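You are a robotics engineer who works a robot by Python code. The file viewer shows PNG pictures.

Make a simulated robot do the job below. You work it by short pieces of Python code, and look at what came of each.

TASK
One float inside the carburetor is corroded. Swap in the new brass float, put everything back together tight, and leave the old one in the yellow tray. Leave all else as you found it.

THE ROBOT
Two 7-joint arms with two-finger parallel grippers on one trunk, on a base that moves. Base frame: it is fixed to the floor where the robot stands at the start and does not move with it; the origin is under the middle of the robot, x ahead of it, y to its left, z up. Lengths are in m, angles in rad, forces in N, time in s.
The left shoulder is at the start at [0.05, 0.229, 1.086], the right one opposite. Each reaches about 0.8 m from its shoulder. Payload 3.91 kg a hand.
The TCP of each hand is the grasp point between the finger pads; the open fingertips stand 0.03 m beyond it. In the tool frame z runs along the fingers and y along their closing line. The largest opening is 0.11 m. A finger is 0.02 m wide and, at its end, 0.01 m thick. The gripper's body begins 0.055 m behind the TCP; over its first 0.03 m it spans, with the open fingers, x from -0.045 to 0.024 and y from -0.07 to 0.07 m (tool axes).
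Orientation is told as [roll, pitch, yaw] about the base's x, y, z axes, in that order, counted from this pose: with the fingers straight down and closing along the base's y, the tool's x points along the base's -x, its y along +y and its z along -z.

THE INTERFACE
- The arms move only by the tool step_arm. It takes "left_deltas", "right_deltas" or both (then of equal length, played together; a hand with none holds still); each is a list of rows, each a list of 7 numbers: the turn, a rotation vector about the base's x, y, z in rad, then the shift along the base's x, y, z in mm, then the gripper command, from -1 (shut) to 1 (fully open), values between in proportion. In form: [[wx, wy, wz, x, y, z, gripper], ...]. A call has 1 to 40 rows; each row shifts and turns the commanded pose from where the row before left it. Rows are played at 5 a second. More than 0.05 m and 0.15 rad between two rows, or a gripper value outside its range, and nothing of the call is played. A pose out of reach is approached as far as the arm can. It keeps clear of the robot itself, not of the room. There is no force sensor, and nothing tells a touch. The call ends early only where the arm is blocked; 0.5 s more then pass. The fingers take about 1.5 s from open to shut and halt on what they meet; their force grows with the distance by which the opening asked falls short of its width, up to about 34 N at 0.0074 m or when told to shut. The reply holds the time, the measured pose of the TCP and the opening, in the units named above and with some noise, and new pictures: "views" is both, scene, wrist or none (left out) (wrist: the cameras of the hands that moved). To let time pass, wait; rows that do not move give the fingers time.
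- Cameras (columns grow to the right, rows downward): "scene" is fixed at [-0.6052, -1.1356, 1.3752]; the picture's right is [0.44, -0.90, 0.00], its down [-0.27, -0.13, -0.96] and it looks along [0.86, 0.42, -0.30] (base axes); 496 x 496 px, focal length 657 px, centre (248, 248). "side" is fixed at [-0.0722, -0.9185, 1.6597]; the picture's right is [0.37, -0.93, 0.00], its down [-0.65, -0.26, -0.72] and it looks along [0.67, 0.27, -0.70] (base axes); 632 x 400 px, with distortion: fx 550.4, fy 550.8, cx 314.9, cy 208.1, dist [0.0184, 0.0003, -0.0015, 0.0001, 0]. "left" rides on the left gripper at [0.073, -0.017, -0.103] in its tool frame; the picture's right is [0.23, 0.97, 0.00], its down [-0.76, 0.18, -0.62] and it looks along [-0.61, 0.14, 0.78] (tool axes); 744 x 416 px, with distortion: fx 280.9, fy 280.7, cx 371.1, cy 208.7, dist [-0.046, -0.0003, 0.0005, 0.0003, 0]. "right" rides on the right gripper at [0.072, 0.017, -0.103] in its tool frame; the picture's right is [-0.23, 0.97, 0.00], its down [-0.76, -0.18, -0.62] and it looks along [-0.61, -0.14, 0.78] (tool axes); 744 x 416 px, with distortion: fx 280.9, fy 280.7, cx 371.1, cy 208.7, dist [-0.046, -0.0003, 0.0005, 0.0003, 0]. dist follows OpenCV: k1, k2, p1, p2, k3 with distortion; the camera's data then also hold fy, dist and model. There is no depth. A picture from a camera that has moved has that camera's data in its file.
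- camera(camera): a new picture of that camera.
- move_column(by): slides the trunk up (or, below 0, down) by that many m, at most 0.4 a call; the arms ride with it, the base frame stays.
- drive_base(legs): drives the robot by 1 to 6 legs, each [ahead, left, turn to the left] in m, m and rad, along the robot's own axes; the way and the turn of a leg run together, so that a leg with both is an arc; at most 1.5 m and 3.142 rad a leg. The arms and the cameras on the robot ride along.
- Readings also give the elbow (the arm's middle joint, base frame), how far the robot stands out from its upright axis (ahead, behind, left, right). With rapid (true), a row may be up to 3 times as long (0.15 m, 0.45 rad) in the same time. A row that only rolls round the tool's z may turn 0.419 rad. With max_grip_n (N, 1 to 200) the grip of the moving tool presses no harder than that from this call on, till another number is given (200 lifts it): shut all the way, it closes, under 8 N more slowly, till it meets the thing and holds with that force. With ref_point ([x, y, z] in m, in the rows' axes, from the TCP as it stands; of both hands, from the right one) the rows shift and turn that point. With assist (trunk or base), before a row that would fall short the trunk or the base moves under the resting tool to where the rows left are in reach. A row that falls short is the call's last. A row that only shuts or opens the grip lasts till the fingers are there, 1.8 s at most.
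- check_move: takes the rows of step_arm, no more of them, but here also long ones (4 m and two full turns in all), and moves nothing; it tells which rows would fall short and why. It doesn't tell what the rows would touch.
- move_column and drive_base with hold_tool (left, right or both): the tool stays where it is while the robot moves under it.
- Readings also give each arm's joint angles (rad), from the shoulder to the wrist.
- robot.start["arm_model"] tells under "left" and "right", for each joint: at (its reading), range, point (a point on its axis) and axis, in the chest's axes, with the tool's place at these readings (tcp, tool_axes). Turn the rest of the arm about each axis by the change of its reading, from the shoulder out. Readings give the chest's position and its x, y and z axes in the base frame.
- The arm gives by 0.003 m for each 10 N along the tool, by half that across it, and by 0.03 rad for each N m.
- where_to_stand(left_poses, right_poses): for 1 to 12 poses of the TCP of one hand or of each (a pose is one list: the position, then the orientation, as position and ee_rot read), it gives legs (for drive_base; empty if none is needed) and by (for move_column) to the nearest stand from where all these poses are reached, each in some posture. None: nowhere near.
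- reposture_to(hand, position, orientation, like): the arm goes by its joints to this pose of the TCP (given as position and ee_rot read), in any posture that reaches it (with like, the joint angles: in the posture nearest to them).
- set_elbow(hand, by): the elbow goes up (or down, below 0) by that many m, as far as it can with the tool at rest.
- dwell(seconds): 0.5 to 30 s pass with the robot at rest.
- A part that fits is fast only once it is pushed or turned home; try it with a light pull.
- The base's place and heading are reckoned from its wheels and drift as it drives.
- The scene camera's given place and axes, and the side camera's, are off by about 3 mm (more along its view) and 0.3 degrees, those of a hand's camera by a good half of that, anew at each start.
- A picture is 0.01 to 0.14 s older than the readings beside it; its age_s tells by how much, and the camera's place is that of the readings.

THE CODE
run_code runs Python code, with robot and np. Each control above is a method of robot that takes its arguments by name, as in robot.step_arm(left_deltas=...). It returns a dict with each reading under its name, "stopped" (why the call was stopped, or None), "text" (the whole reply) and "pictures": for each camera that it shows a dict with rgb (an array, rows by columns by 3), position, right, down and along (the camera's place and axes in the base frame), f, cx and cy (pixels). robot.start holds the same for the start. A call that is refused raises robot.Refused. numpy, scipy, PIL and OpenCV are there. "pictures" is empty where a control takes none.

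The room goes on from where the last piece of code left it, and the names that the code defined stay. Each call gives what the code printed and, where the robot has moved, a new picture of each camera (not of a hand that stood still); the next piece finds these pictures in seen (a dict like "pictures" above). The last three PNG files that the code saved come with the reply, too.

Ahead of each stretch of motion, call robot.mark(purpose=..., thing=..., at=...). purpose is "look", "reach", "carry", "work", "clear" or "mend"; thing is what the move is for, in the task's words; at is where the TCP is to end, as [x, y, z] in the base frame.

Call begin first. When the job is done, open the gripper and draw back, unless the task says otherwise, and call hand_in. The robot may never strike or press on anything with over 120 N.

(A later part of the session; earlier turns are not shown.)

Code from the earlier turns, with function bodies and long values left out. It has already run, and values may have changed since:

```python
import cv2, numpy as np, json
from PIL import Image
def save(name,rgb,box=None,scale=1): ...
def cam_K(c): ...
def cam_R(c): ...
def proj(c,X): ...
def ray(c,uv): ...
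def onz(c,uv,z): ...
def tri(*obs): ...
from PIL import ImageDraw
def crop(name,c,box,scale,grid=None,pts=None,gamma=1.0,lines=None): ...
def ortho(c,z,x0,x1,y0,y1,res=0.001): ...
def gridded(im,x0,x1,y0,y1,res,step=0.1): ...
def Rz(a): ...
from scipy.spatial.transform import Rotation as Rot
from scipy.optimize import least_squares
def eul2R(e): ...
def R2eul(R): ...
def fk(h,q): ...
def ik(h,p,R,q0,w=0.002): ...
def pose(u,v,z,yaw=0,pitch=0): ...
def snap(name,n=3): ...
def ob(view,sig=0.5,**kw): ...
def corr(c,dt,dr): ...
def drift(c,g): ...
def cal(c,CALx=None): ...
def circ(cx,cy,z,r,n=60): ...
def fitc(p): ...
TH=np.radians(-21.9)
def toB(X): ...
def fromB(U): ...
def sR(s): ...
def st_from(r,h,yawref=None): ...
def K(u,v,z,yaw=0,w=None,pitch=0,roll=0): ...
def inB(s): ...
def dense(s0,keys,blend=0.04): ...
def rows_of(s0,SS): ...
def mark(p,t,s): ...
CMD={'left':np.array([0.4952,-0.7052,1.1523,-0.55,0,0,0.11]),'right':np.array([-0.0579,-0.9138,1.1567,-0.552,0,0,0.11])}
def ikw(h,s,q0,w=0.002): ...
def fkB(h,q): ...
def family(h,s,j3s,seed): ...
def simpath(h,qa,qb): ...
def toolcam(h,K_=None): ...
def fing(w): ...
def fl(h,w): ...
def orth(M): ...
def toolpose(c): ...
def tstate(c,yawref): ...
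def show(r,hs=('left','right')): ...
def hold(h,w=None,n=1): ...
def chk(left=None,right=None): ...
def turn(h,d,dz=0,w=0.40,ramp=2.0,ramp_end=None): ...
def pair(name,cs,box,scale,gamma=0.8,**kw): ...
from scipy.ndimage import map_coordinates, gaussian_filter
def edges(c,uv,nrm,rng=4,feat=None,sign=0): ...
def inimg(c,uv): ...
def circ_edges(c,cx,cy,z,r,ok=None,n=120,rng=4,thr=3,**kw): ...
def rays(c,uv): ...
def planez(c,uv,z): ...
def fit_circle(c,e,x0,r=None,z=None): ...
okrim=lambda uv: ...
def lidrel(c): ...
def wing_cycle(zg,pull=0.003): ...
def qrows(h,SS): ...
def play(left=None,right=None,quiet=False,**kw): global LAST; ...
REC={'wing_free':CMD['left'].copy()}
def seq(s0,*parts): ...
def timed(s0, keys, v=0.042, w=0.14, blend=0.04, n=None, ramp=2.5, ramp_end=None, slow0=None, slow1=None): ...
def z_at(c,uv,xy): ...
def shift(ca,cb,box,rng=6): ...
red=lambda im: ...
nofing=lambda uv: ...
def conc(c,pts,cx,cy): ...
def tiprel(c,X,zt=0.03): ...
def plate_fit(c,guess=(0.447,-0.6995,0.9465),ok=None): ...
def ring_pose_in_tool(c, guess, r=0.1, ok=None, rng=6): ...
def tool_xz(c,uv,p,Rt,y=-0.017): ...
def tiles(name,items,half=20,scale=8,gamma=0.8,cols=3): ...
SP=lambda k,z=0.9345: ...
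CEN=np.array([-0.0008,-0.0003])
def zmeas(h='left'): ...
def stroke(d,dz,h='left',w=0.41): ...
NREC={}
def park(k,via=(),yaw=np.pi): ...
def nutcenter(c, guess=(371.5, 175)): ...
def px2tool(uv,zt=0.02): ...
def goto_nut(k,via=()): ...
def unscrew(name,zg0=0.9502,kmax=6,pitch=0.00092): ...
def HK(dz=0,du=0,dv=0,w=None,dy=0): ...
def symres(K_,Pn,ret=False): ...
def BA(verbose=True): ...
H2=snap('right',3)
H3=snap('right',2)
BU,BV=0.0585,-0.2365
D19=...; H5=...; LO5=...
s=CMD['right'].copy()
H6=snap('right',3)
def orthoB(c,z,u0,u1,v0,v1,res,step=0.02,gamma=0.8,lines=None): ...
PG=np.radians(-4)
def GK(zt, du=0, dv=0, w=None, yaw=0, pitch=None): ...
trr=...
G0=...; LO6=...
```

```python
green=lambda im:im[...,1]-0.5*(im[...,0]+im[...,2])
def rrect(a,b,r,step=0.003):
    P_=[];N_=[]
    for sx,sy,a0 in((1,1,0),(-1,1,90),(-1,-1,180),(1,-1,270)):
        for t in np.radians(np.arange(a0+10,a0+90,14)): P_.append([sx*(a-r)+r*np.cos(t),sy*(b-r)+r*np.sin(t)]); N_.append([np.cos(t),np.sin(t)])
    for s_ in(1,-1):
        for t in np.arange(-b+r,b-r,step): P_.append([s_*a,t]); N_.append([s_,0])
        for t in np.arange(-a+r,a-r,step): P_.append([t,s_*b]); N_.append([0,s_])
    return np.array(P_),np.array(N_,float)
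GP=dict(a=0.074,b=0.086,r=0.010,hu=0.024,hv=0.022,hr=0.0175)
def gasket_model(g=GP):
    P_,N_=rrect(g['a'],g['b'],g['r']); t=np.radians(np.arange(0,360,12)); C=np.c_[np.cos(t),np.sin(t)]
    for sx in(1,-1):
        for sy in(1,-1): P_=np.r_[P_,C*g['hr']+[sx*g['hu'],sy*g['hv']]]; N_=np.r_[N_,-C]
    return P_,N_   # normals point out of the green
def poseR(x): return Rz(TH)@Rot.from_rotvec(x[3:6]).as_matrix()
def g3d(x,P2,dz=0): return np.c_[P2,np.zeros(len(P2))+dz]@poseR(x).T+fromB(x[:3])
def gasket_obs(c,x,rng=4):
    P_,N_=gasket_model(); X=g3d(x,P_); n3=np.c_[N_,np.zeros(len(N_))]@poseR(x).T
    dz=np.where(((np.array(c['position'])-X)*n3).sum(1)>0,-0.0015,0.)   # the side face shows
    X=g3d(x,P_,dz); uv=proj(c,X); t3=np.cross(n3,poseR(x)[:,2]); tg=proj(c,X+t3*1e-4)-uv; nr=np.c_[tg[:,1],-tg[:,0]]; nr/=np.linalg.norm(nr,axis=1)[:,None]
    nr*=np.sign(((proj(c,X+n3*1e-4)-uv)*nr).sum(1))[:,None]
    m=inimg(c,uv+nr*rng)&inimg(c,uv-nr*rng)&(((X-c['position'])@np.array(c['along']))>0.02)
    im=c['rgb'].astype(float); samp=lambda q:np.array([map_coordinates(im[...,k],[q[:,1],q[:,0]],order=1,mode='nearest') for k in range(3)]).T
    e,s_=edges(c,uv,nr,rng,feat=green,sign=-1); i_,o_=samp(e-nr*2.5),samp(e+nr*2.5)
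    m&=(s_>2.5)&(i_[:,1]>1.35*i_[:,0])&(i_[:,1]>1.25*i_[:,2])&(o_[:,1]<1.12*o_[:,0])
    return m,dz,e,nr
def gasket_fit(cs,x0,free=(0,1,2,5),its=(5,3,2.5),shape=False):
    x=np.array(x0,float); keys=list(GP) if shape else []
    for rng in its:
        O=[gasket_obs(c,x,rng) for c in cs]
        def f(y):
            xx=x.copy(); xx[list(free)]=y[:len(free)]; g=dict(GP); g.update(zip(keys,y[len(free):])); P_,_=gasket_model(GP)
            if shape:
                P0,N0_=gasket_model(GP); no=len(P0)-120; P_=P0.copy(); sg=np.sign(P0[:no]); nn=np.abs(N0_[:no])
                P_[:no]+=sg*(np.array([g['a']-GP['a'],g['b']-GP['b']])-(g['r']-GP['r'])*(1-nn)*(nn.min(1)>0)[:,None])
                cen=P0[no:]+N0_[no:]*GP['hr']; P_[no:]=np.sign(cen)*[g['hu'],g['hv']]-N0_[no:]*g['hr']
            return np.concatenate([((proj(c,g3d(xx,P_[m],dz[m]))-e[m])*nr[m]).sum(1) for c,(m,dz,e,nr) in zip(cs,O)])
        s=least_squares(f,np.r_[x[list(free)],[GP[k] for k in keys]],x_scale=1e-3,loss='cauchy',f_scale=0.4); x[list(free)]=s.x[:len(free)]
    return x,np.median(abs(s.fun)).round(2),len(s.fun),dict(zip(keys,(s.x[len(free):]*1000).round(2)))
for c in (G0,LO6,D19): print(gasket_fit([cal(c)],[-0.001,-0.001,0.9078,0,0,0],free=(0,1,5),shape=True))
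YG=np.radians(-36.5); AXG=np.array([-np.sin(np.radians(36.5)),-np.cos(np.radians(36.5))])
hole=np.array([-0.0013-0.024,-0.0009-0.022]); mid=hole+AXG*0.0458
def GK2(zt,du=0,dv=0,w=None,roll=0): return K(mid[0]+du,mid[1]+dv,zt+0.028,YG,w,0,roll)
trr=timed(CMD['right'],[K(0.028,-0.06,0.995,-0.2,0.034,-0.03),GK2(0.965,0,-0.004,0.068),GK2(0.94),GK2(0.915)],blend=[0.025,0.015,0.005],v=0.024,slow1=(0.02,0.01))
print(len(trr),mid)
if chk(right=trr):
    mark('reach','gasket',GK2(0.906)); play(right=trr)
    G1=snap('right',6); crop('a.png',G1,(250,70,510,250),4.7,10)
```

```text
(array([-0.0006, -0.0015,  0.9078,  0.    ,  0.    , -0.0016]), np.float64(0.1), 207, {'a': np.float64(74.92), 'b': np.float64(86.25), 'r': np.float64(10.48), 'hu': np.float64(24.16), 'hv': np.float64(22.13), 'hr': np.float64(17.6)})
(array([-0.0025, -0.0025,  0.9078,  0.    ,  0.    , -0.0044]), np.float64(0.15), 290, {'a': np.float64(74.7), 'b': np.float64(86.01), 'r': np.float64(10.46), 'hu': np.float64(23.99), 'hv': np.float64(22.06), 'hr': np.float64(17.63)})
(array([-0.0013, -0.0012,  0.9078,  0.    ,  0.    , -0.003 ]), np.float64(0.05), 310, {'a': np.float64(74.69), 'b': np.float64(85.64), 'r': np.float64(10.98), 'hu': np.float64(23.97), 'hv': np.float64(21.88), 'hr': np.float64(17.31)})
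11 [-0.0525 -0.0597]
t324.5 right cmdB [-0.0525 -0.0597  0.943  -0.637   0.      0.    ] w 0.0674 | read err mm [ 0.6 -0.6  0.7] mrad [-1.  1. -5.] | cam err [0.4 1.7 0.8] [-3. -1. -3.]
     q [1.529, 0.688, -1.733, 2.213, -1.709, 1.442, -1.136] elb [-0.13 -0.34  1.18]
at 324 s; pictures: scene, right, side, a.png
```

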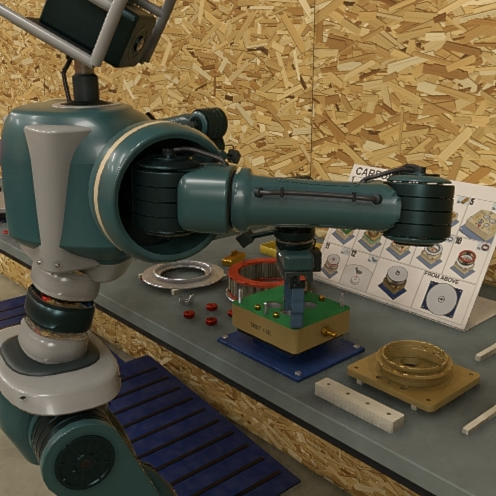

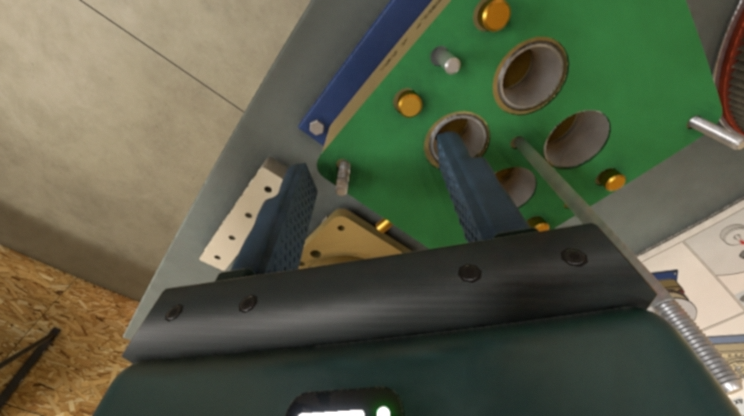

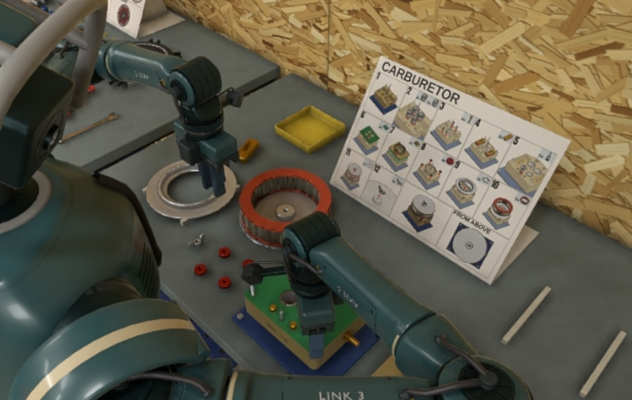

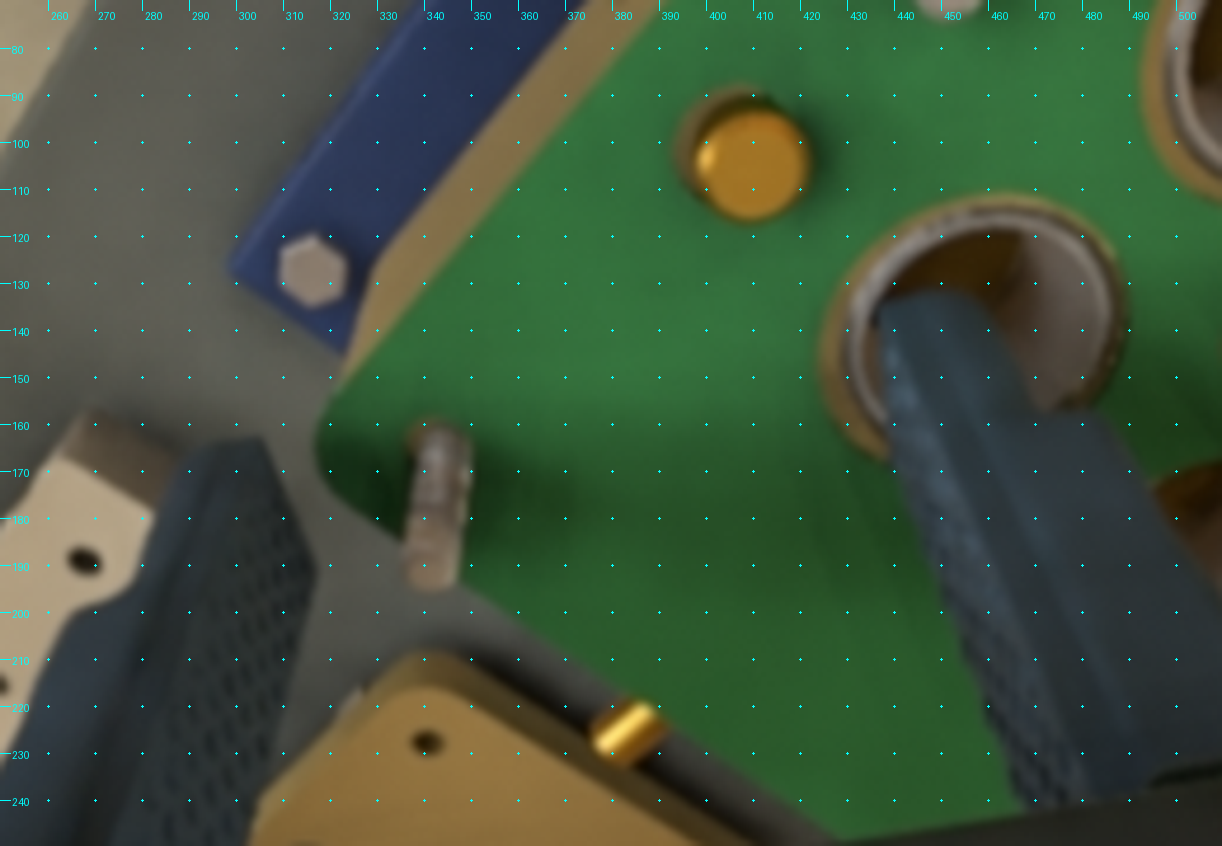

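```python
GP.update(a=0.0748,b=0.086,r=0.0105,hu=0.024,hv=0.022,hr=0.0175)
XG=np.array([-0.0013,-0.0012,0.9078,0,0,-0.003])
def gasket_tool(c,x0=None,free=(0,1,2,3,4,5),its=(5,3,2.5),quiet=False):
    x,res,n,_=gasket_fit([cal(c)],XG if x0 is None else x0,free=free,its=its); p,Rt=toolpose(c)
    key=np.array([[-0.024,-0.022],[-(GP['a']-GP['r']),-(GP['b']-GP['r'])],[0,0]]); T_=(g3d(x,key)-p)@Rt
    if not quiet: print('  gasket pose',(x*1000).round(1),res,n,'\n  in tool: hole',(T_[0]*1000).round(2),'arc',(T_[1]*1000).round(2),'centre',(T_[2]*1000).round(2))
    return x,T_
x,T_=gasket_tool(G1); x4,T4=gasket_tool(G1,free=(0,1,2,5))
m,dz,e,nr=gasket_obs(cal(G1),x,2.5); crop('a.png',G1,(300,0,744,260),2.8,None,pts=e[m])
```

```text
gasket pose [ -0.2  -0.7 907.7   3.2  -1.4  -5.2] 0.16 208 
  in tool: hole [-1.27 45.14 36.01] arc [ -0.55 -21.83  36.41] centre [-7.54 77.09 35.81]
  gasket pose [ -0.2  -0.6 907.9   0.    0.   -6.1] 0.22 207 
  in tool: hole [-1.15 45.21 35.74] arc [ -0.37 -21.76  35.92] centre [-7.45 77.15 35.65]
at 324 s; pictures: a.png
```

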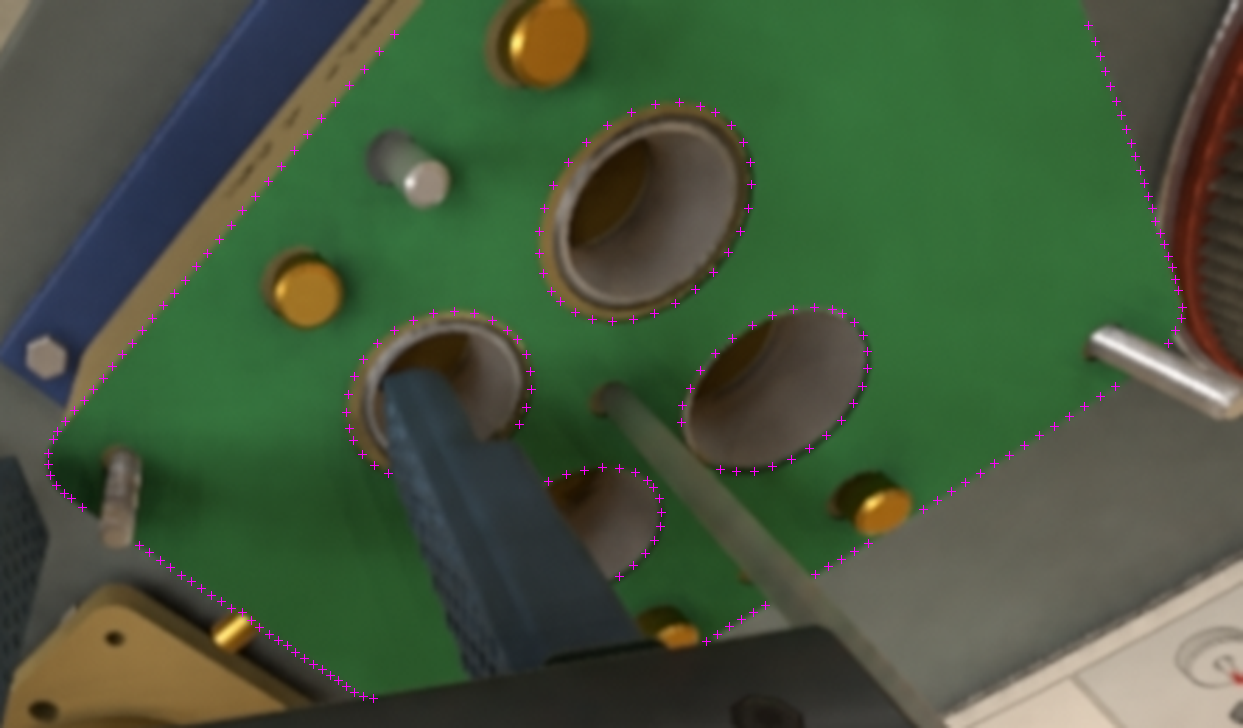

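```python
def tmove(h,dx=0,dy=0,dz=0):
    s=CMD[h].copy(); s[:3]+=sR(s)@np.array([dx,dy,dz])/1000; return s
a1=tmove('right',-1.5,-0.75,3); a2=tmove('right',-1.5,-0.75,10.8)
play(right=timed(CMD['right'],[a1,a2],v=0.003,ramp=1,blend=0))
G2=snap('right',6); x,T_=gasket_tool(G2); x4,T4=gasket_tool(G2,free=(0,1,2,5))
crop('a.png',G2,(280,90,510,230),5.3,10,gamma=0.8)
```

```text
t325.6 right cmdB [-0.0518 -0.0612  0.9322 -0.637   0.      0.    ] w 0.0675 | read err mm [ 1.2 -0.3  4.6] mrad [ 1.  2. -8.] | cam err [0.5 0.  5. ] [-0.  2. -9.]
     q [1.515, 0.686, -1.745, 2.201, -1.728, 1.436, -1.145] elb [-0.13 -0.35  1.17]
  gasket pose [ -0.9  -1.7 908.    2.1   0.4  -3.5] 0.16 197 
  in tool: hole [ 1.31 46.09 28.78] arc [  2.11 -20.88  29.5 ] centre [-5.   78.03 28.45]
  gasket pose [ -0.9  -1.6 908.1   0.    0.   -3.8] 0.19 198 
  in tool: hole [ 1.36 46.13 28.69] arc [  2.17 -20.84  29.31] centre [-4.96 78.07 28.4 ]
at 326 s; pictures: scene, right, side, a.png
```

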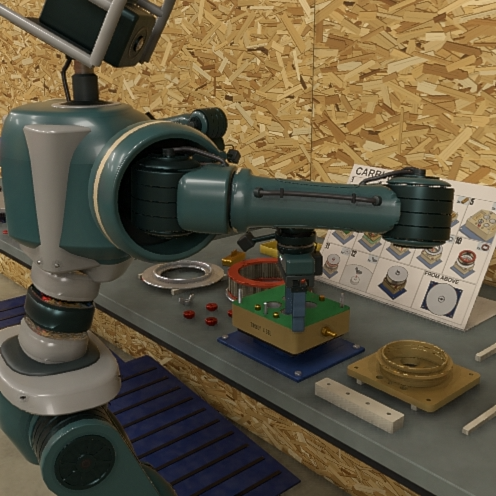

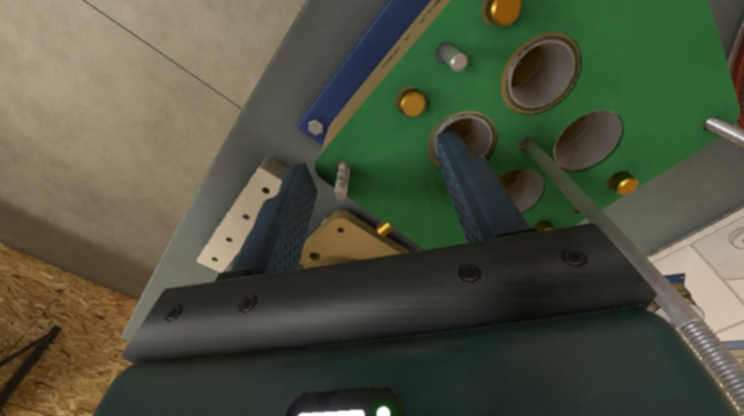

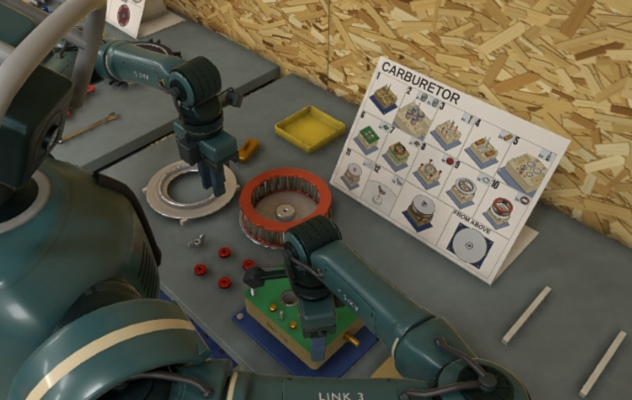

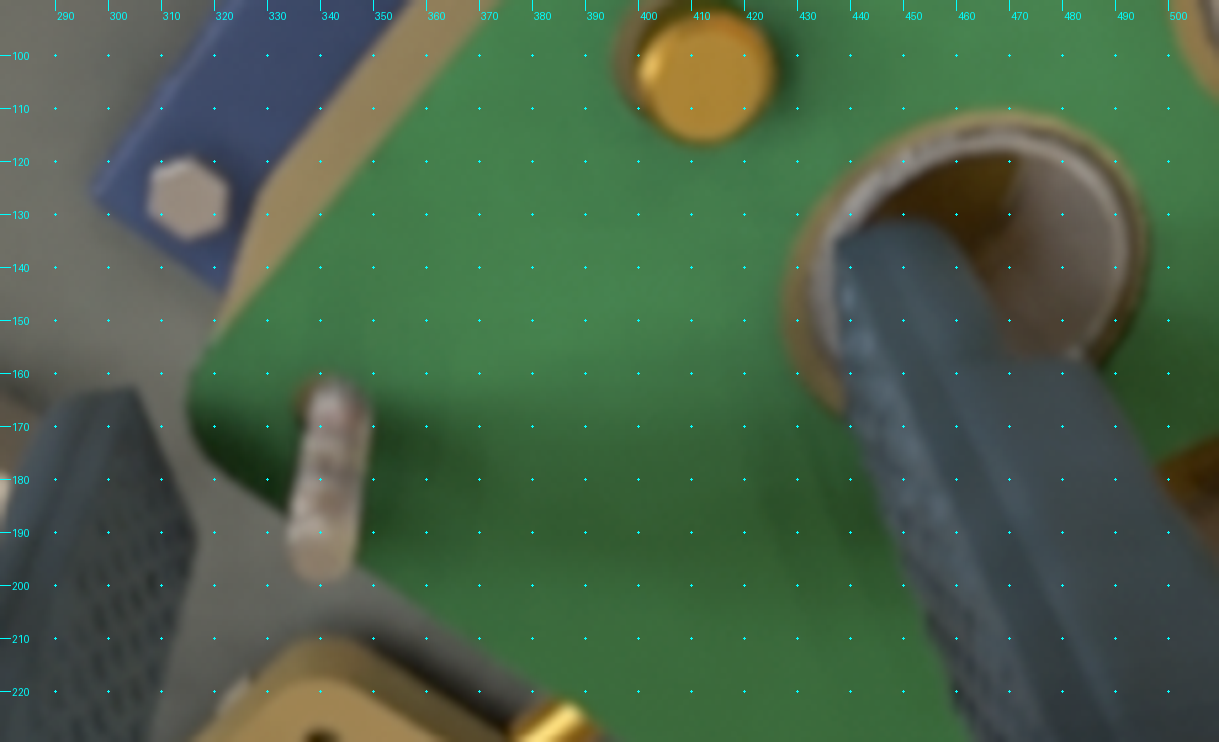

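```python
a1=tmove('right',0,0,-5.2); a2=tmove('right',0.9,-2.1,-5.2); a2[6]=0.0725; a3=tmove('right',0.9,-2.1,-3.2); a3[6]=0.0725; a4=tmove('right',0.9,-2.1,-1.4); a4[6]=0.0725
play(right=[a1,a2,a2,a2,a3,a4])
G3=snap('right',6); x,T_=gasket_tool(G3); x4,T4=gasket_tool(G3,free=(0,1,2,5))
crop('a.png',G3,(280,90,510,230),5.3,10,gamma=0.8)
```

```text
t326.9 right cmdB [-0.0538 -0.0624  0.9336 -0.637   0.      0.    ] w 0.072 | read err mm [-0.   0.8  0.7] mrad [ 1.  4. -1.] | cam err [-0.6  0.4  1.6] [-1.  3. -1.]
     q [1.511, 0.698, -1.745, 2.215, -1.738, 1.431, -1.141] elb [-0.13 -0.34  1.17]
  gasket pose [ -1.6  -1.3 907.3   2.2  -2.1  -4.3] 0.15 192 
  in tool: hole [ 0.15 48.26 28.  ] arc [  0.92 -18.71  28.28] centre [-6.16 80.2  27.89]
  gasket pose [ -1.6  -1.2 907.4   0.    0.   -5.4] 0.23 193 
  in tool: hole [ 0.25 48.31 27.76] arc [  1.11 -18.66  27.83] centre [-6.08 80.25 27.74]
at 327 s; pictures: scene, right, side, a.png
```

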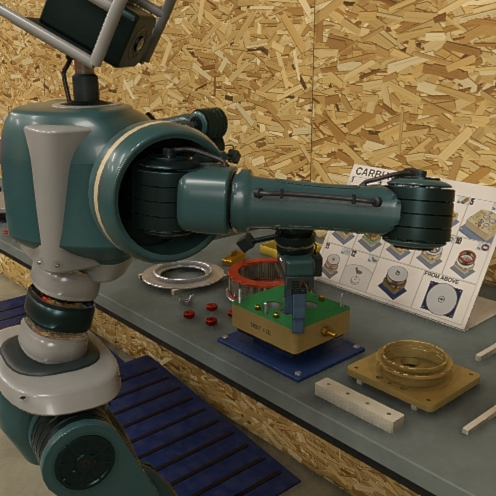

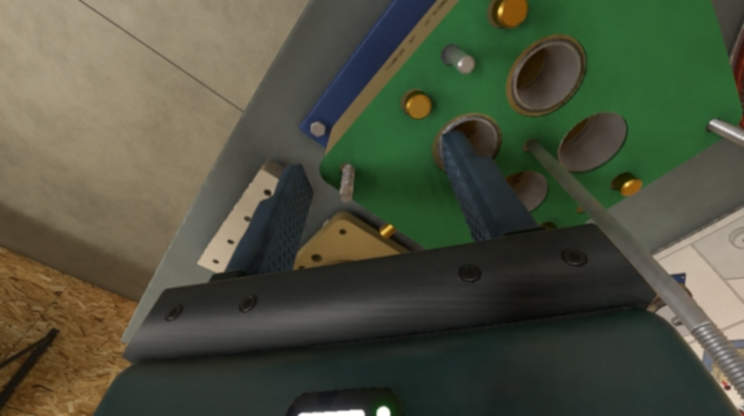

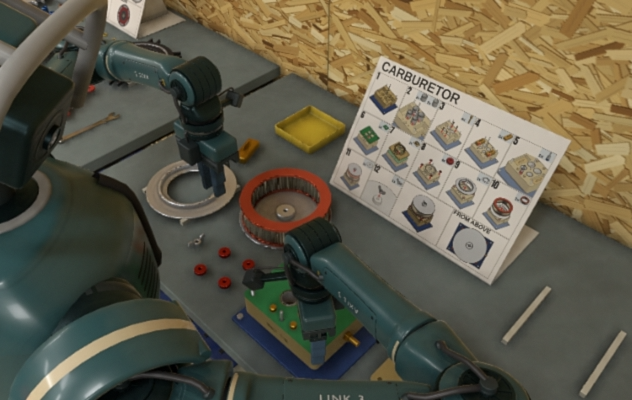

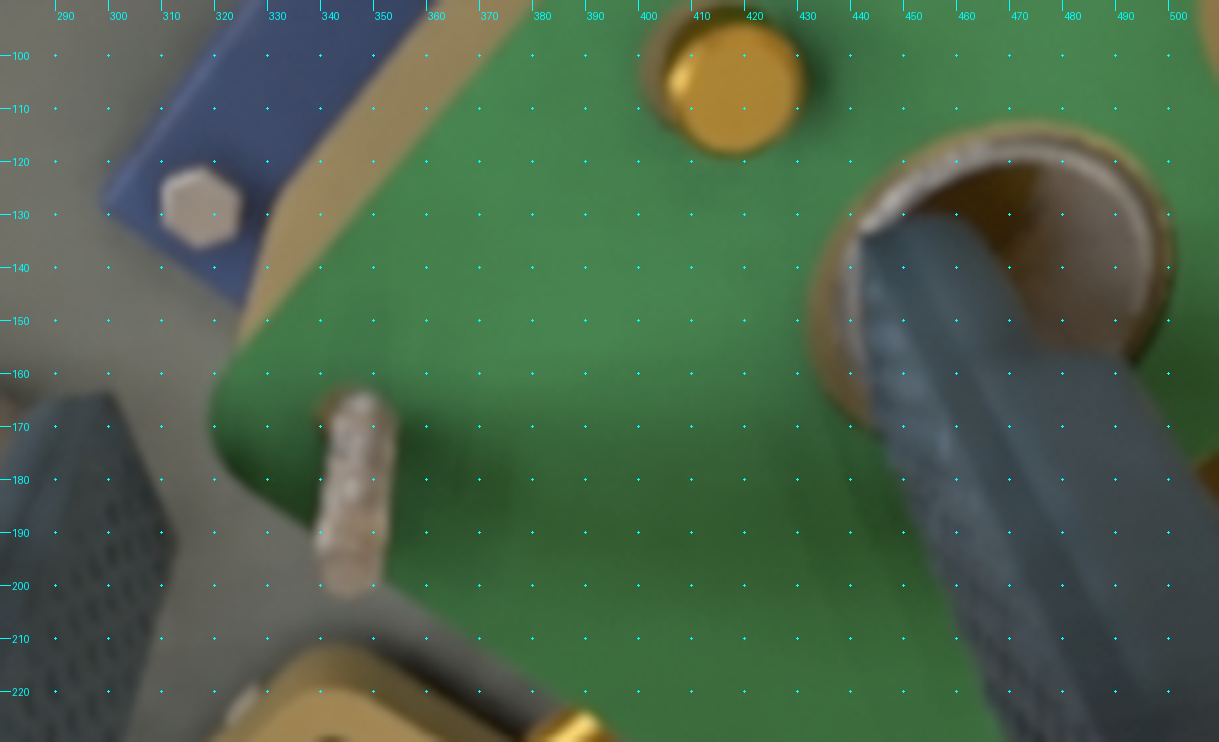

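```python
play(right=hold('right',0.0),max_grip_n=11); REC['gasket_home']=CMD['right'].copy()
G4=snap('right',6); x,T4_=gasket_tool(G4)
crop('a.png',G4,(280,90,510,230),5.3,10,gamma=0.8)
```

```text
t328.1 right cmdB [-0.0538 -0.0624  0.9336 -0.637   0.      0.    ] w 0.0664 | read err mm [0.5 0.3 1.4] mrad [0. 1. 5.] | cam err [1.  0.7 2.1] [0. 0. 5.]
     q [1.51, 0.7, -1.744, 2.215, -1.742, 1.426, -1.143] elb [-0.13 -0.35  1.17]
  gasket pose [  0.9  -1.5 908.1   2.4   0.7  -7.2] 0.18 193 
  in tool: hole [-0.93 48.26 27.87] arc [  0.14 -18.71  27.67] centre [-7.37 80.17 27.98]
at 328 s; pictures: scene, right, side, a.png
```

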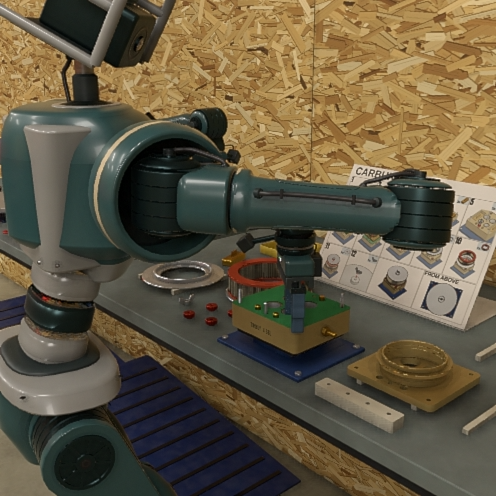

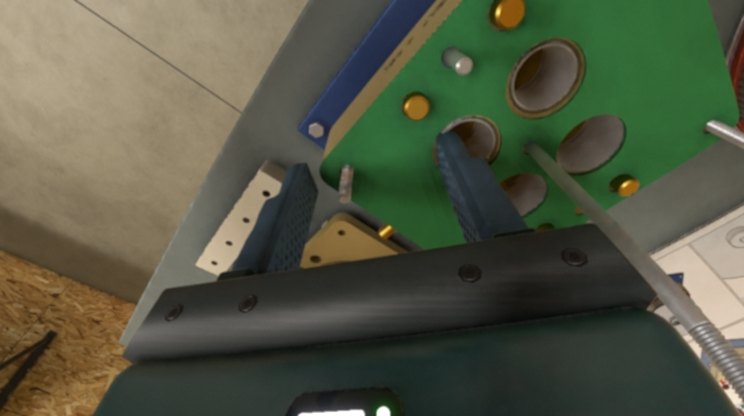

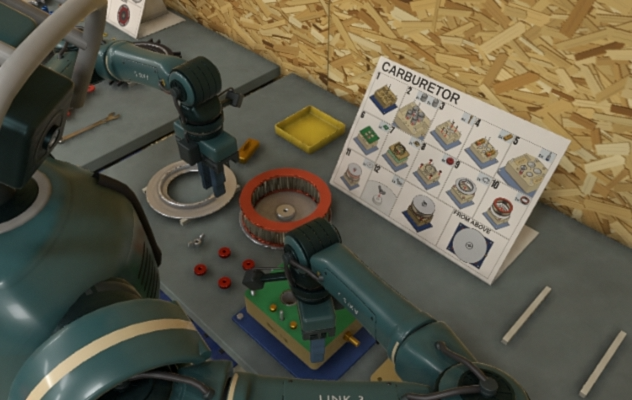

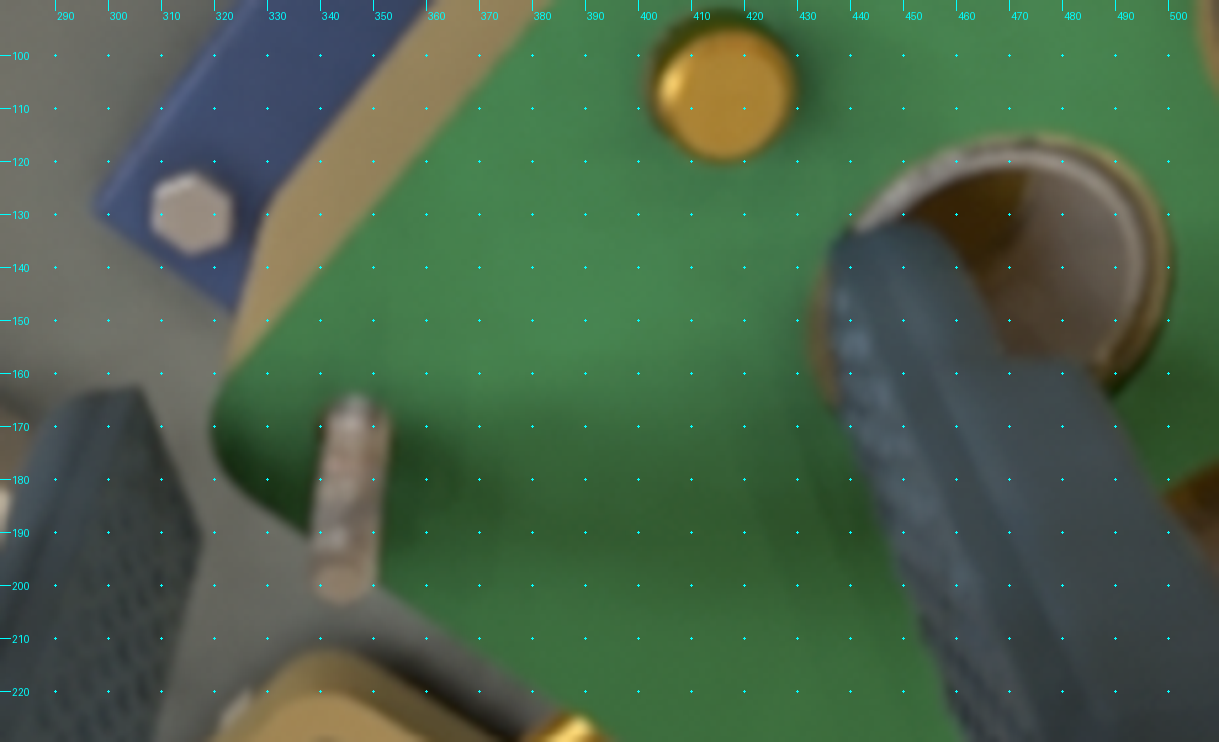

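```python
import inspect
print(CMD, XG)
print(inB(CMD['right']), inB(CMD['left']))
```

```text
{'left': array([ 0.5347, -0.4815,  1.03  ,  2.7594,  0.    ,  0.    ,  0.02  ]), 'right': array([ 0.3739, -0.7373,  0.9336, -1.0193,  0.    ,  0.    ,  0.    ])} [-0.0013 -0.0012  0.9078  0.      0.     -0.003 ]
[-0.0538 -0.0624  0.9336 -0.637   0.      0.      0.    ] [0.     0.235  1.03   3.1416 0.     0.     0.02  ]
at 328 s; pictures: none, as the robot has not moved
```

```python
cr=snap('right'); cl=snap('left'); cs=snap('side')
Image.fromarray(cr['rgb']).resize((1488,832),Image.LANCZOS).save('a.png')
Image.fromarray(cl['rgb']).resize((1488,832),Image.LANCZOS).save('b.png')
Image.fromarray(cs['rgb']).resize((1264,800),Image.LANCZOS).save('c.png')
```

```text
at 328 s; pictures: a.png, b.png, c.png
```

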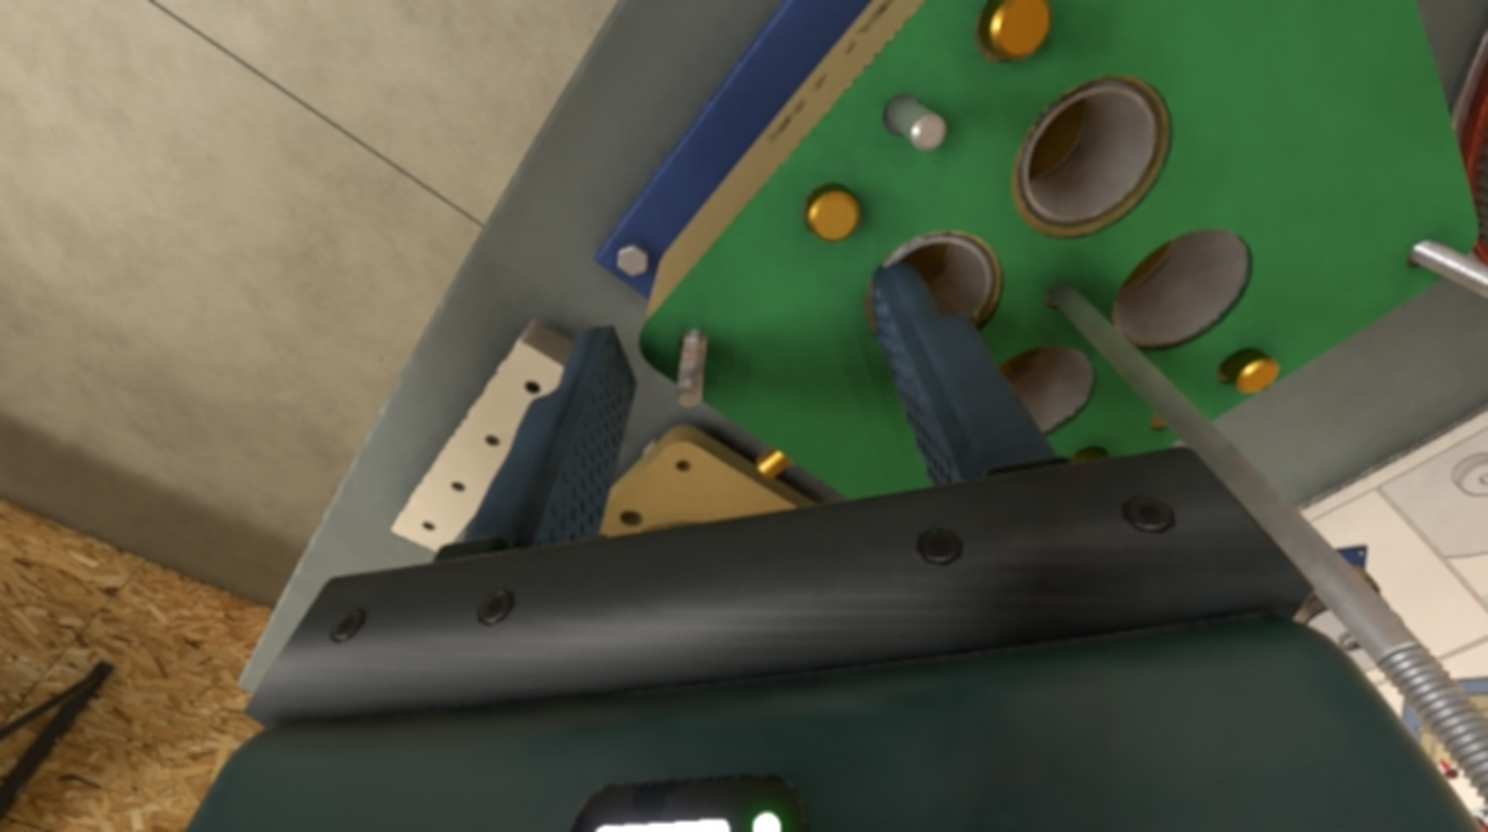

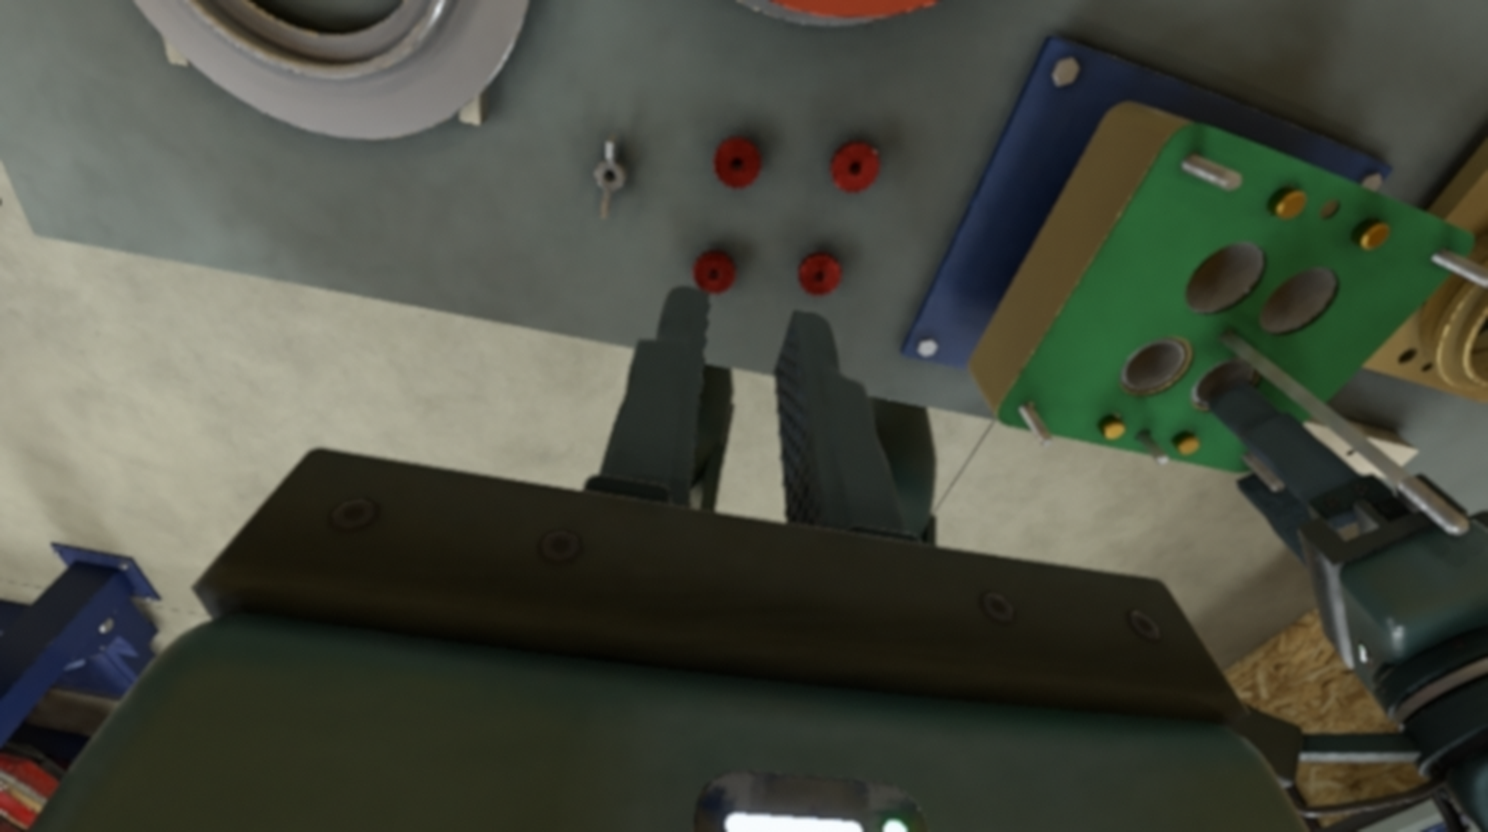

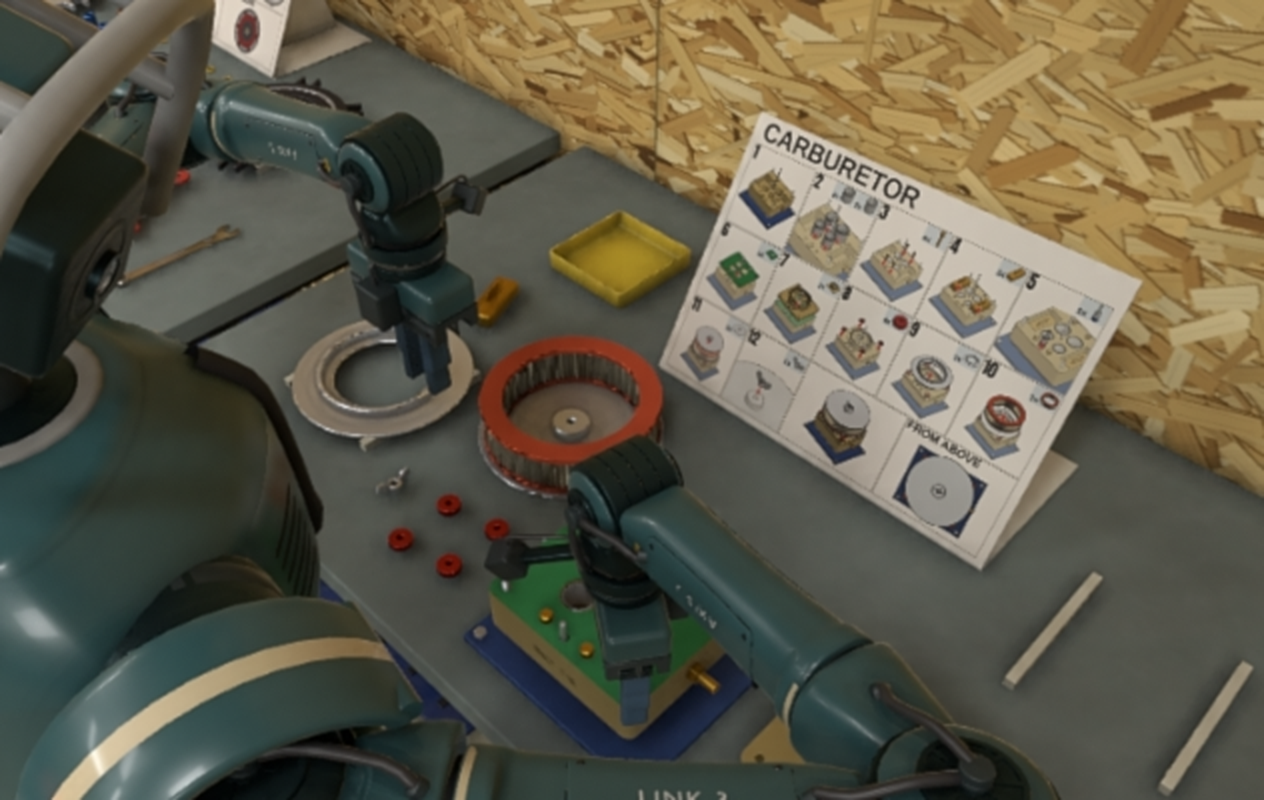

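```python
x_home,T_=gasket_tool(cr)
g=REC['gasket_home'].copy(); print(g, CMD['right'])
s=CMD['right'].copy(); s[2]+=0.137
mark('carry','gasket',s)
s=CMD['right'].copy(); s[2]+=0.004
tr=timed(CMD['right'],[s],v=0.001,ramp=1)
print(len(tr))
play(right=tr)
G5=snap('right'); 
x0=x_home.copy(); x0[2]+=0.003
x5,T5=gasket_tool(G5,x0)
cl=snap('left')
crop('a.png',G5,(280,0,744,300),3)
crop('b.png',cl,(440,20,744,280),4)
```

```text
gasket pose [  0.9  -1.5 908.1   2.7   0.4  -7.3] 0.2 193 
  in tool: hole [-0.93 48.24 27.9 ] arc [  0.13 -18.73  27.72] centre [-7.37 80.16 28.  ]
[ 0.3739 -0.7373  0.9336 -1.0193  0.      0.      0.    ] [ 0.3739 -0.7373  0.9336 -1.0193  0.      0.      0.    ]
6
t329.5 right cmdB [-0.0538 -0.0624  0.9376 -0.637   0.      0.    ] w 0.0663 | read err mm [-0.5  1.2 -0.5] mrad [0. 2. 2.] | cam err [-0.9  1.7  0.3] [1. 1. 2.]
     q [1.515, 0.702, -1.74, 2.22, -1.733, 1.433, -1.141] elb [-0.14 -0.35  1.17]
  gasket pose [ -1.   -0.5 910.2  -0.9   2.1  -7. ] 0.18 194 
  in tool: hole [-0.88 48.27 27.82] arc [  0.22 -18.7   27.55] centre [-7.34 80.18 27.97]
at 330 s; pictures: scene, right, side, a.png, b.png
```

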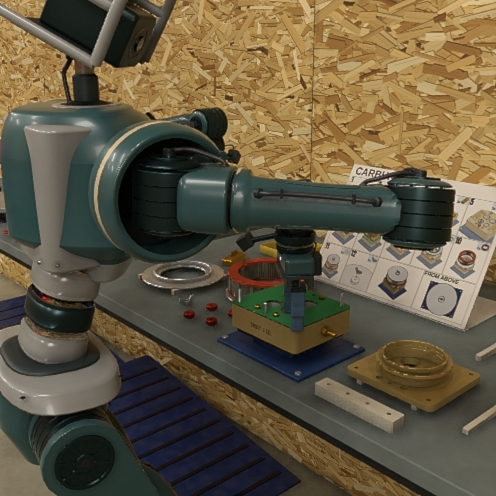

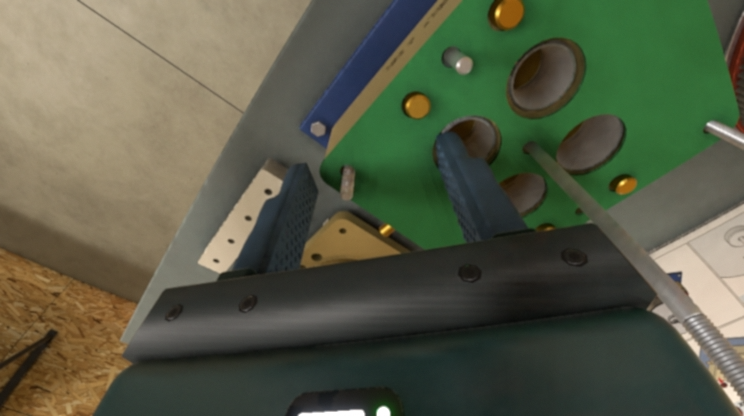

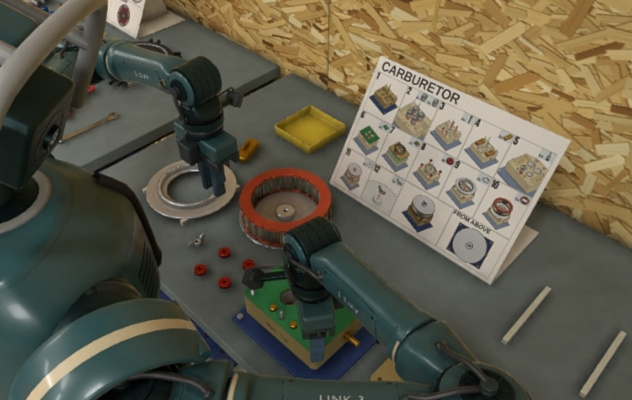

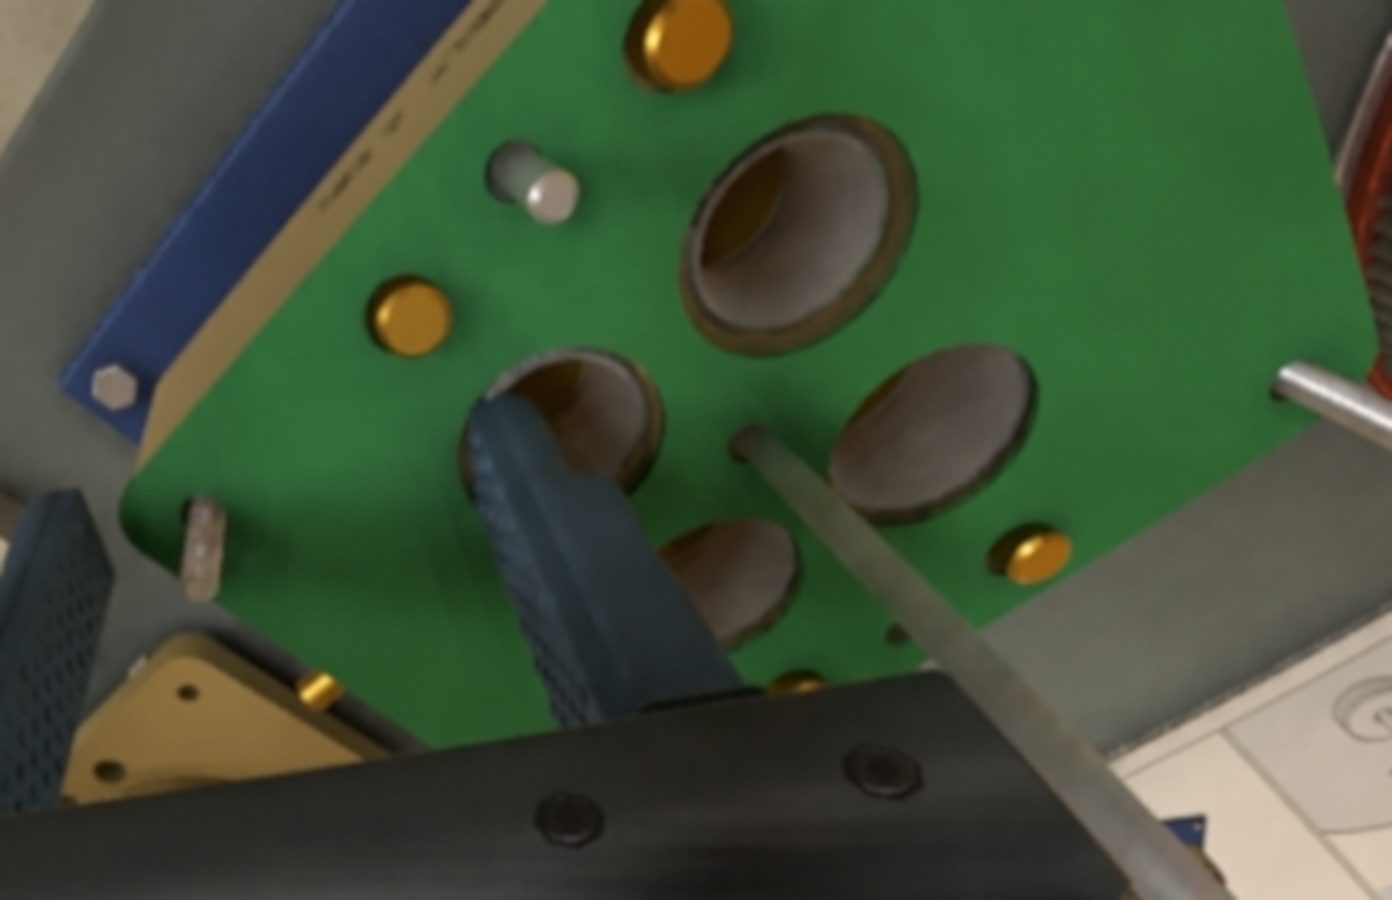

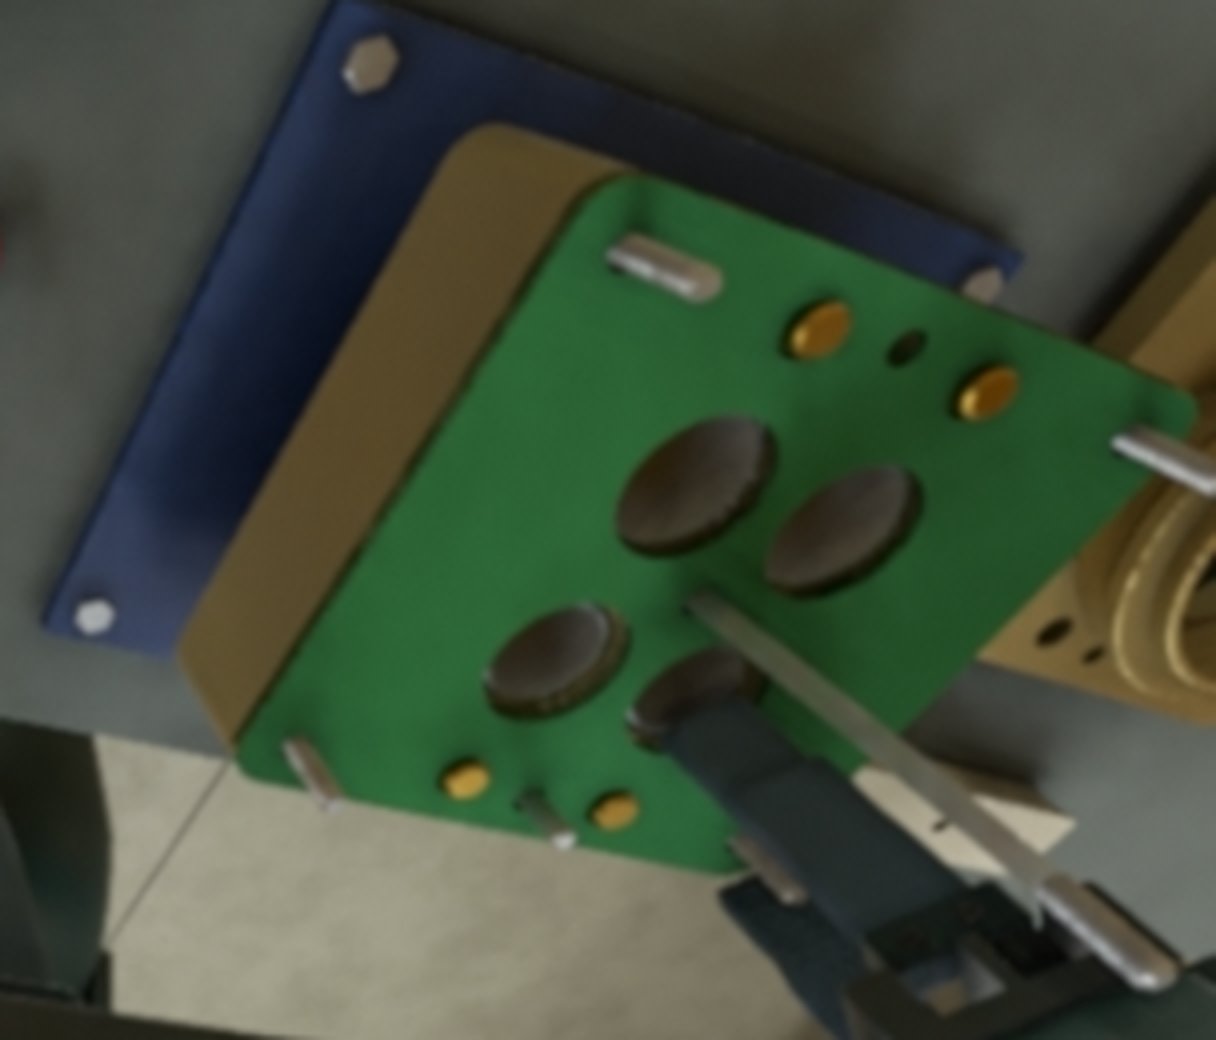

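```python
s=REC['gasket_home'].copy(); s[2]+=0.032
tr=timed(CMD['right'],[s],v=0.0025,ramp=2)
print(len(tr))
play(right=tr)
G6=snap('right'); 
x0=x_home.copy(); x0[2]+=0.031
x6,T6=gasket_tool(G6,x0)
cl=snap('left')
crop('a.png',G6,(280,0,744,300),3)
crop('b.png',cl,(440,20,744,280),4)
```

```text
14
t332.5 right cmdB [-0.0538 -0.0624  0.9656 -0.637   0.      0.    ] w 0.0663 | read err mm [0.7 0.1 0.3] mrad [0. 1. 1.] | cam err [0.5 0.5 0.3] [-1.  1.  2.]
     q [1.566, 0.709, -1.689, 2.234, -1.653, 1.477, -1.145] elb [-0.13 -0.35  1.19]
  gasket pose [  0.5  -1.8 937.6  -0.5   5.7  -6.4] 0.14 201 
  in tool: hole [-0.95 48.29 28.18] arc [ -0.01 -18.68  27.81] centre [-7.33 80.22 28.38]
at 333 s; pictures: scene, right, side, a.png, b.png
```

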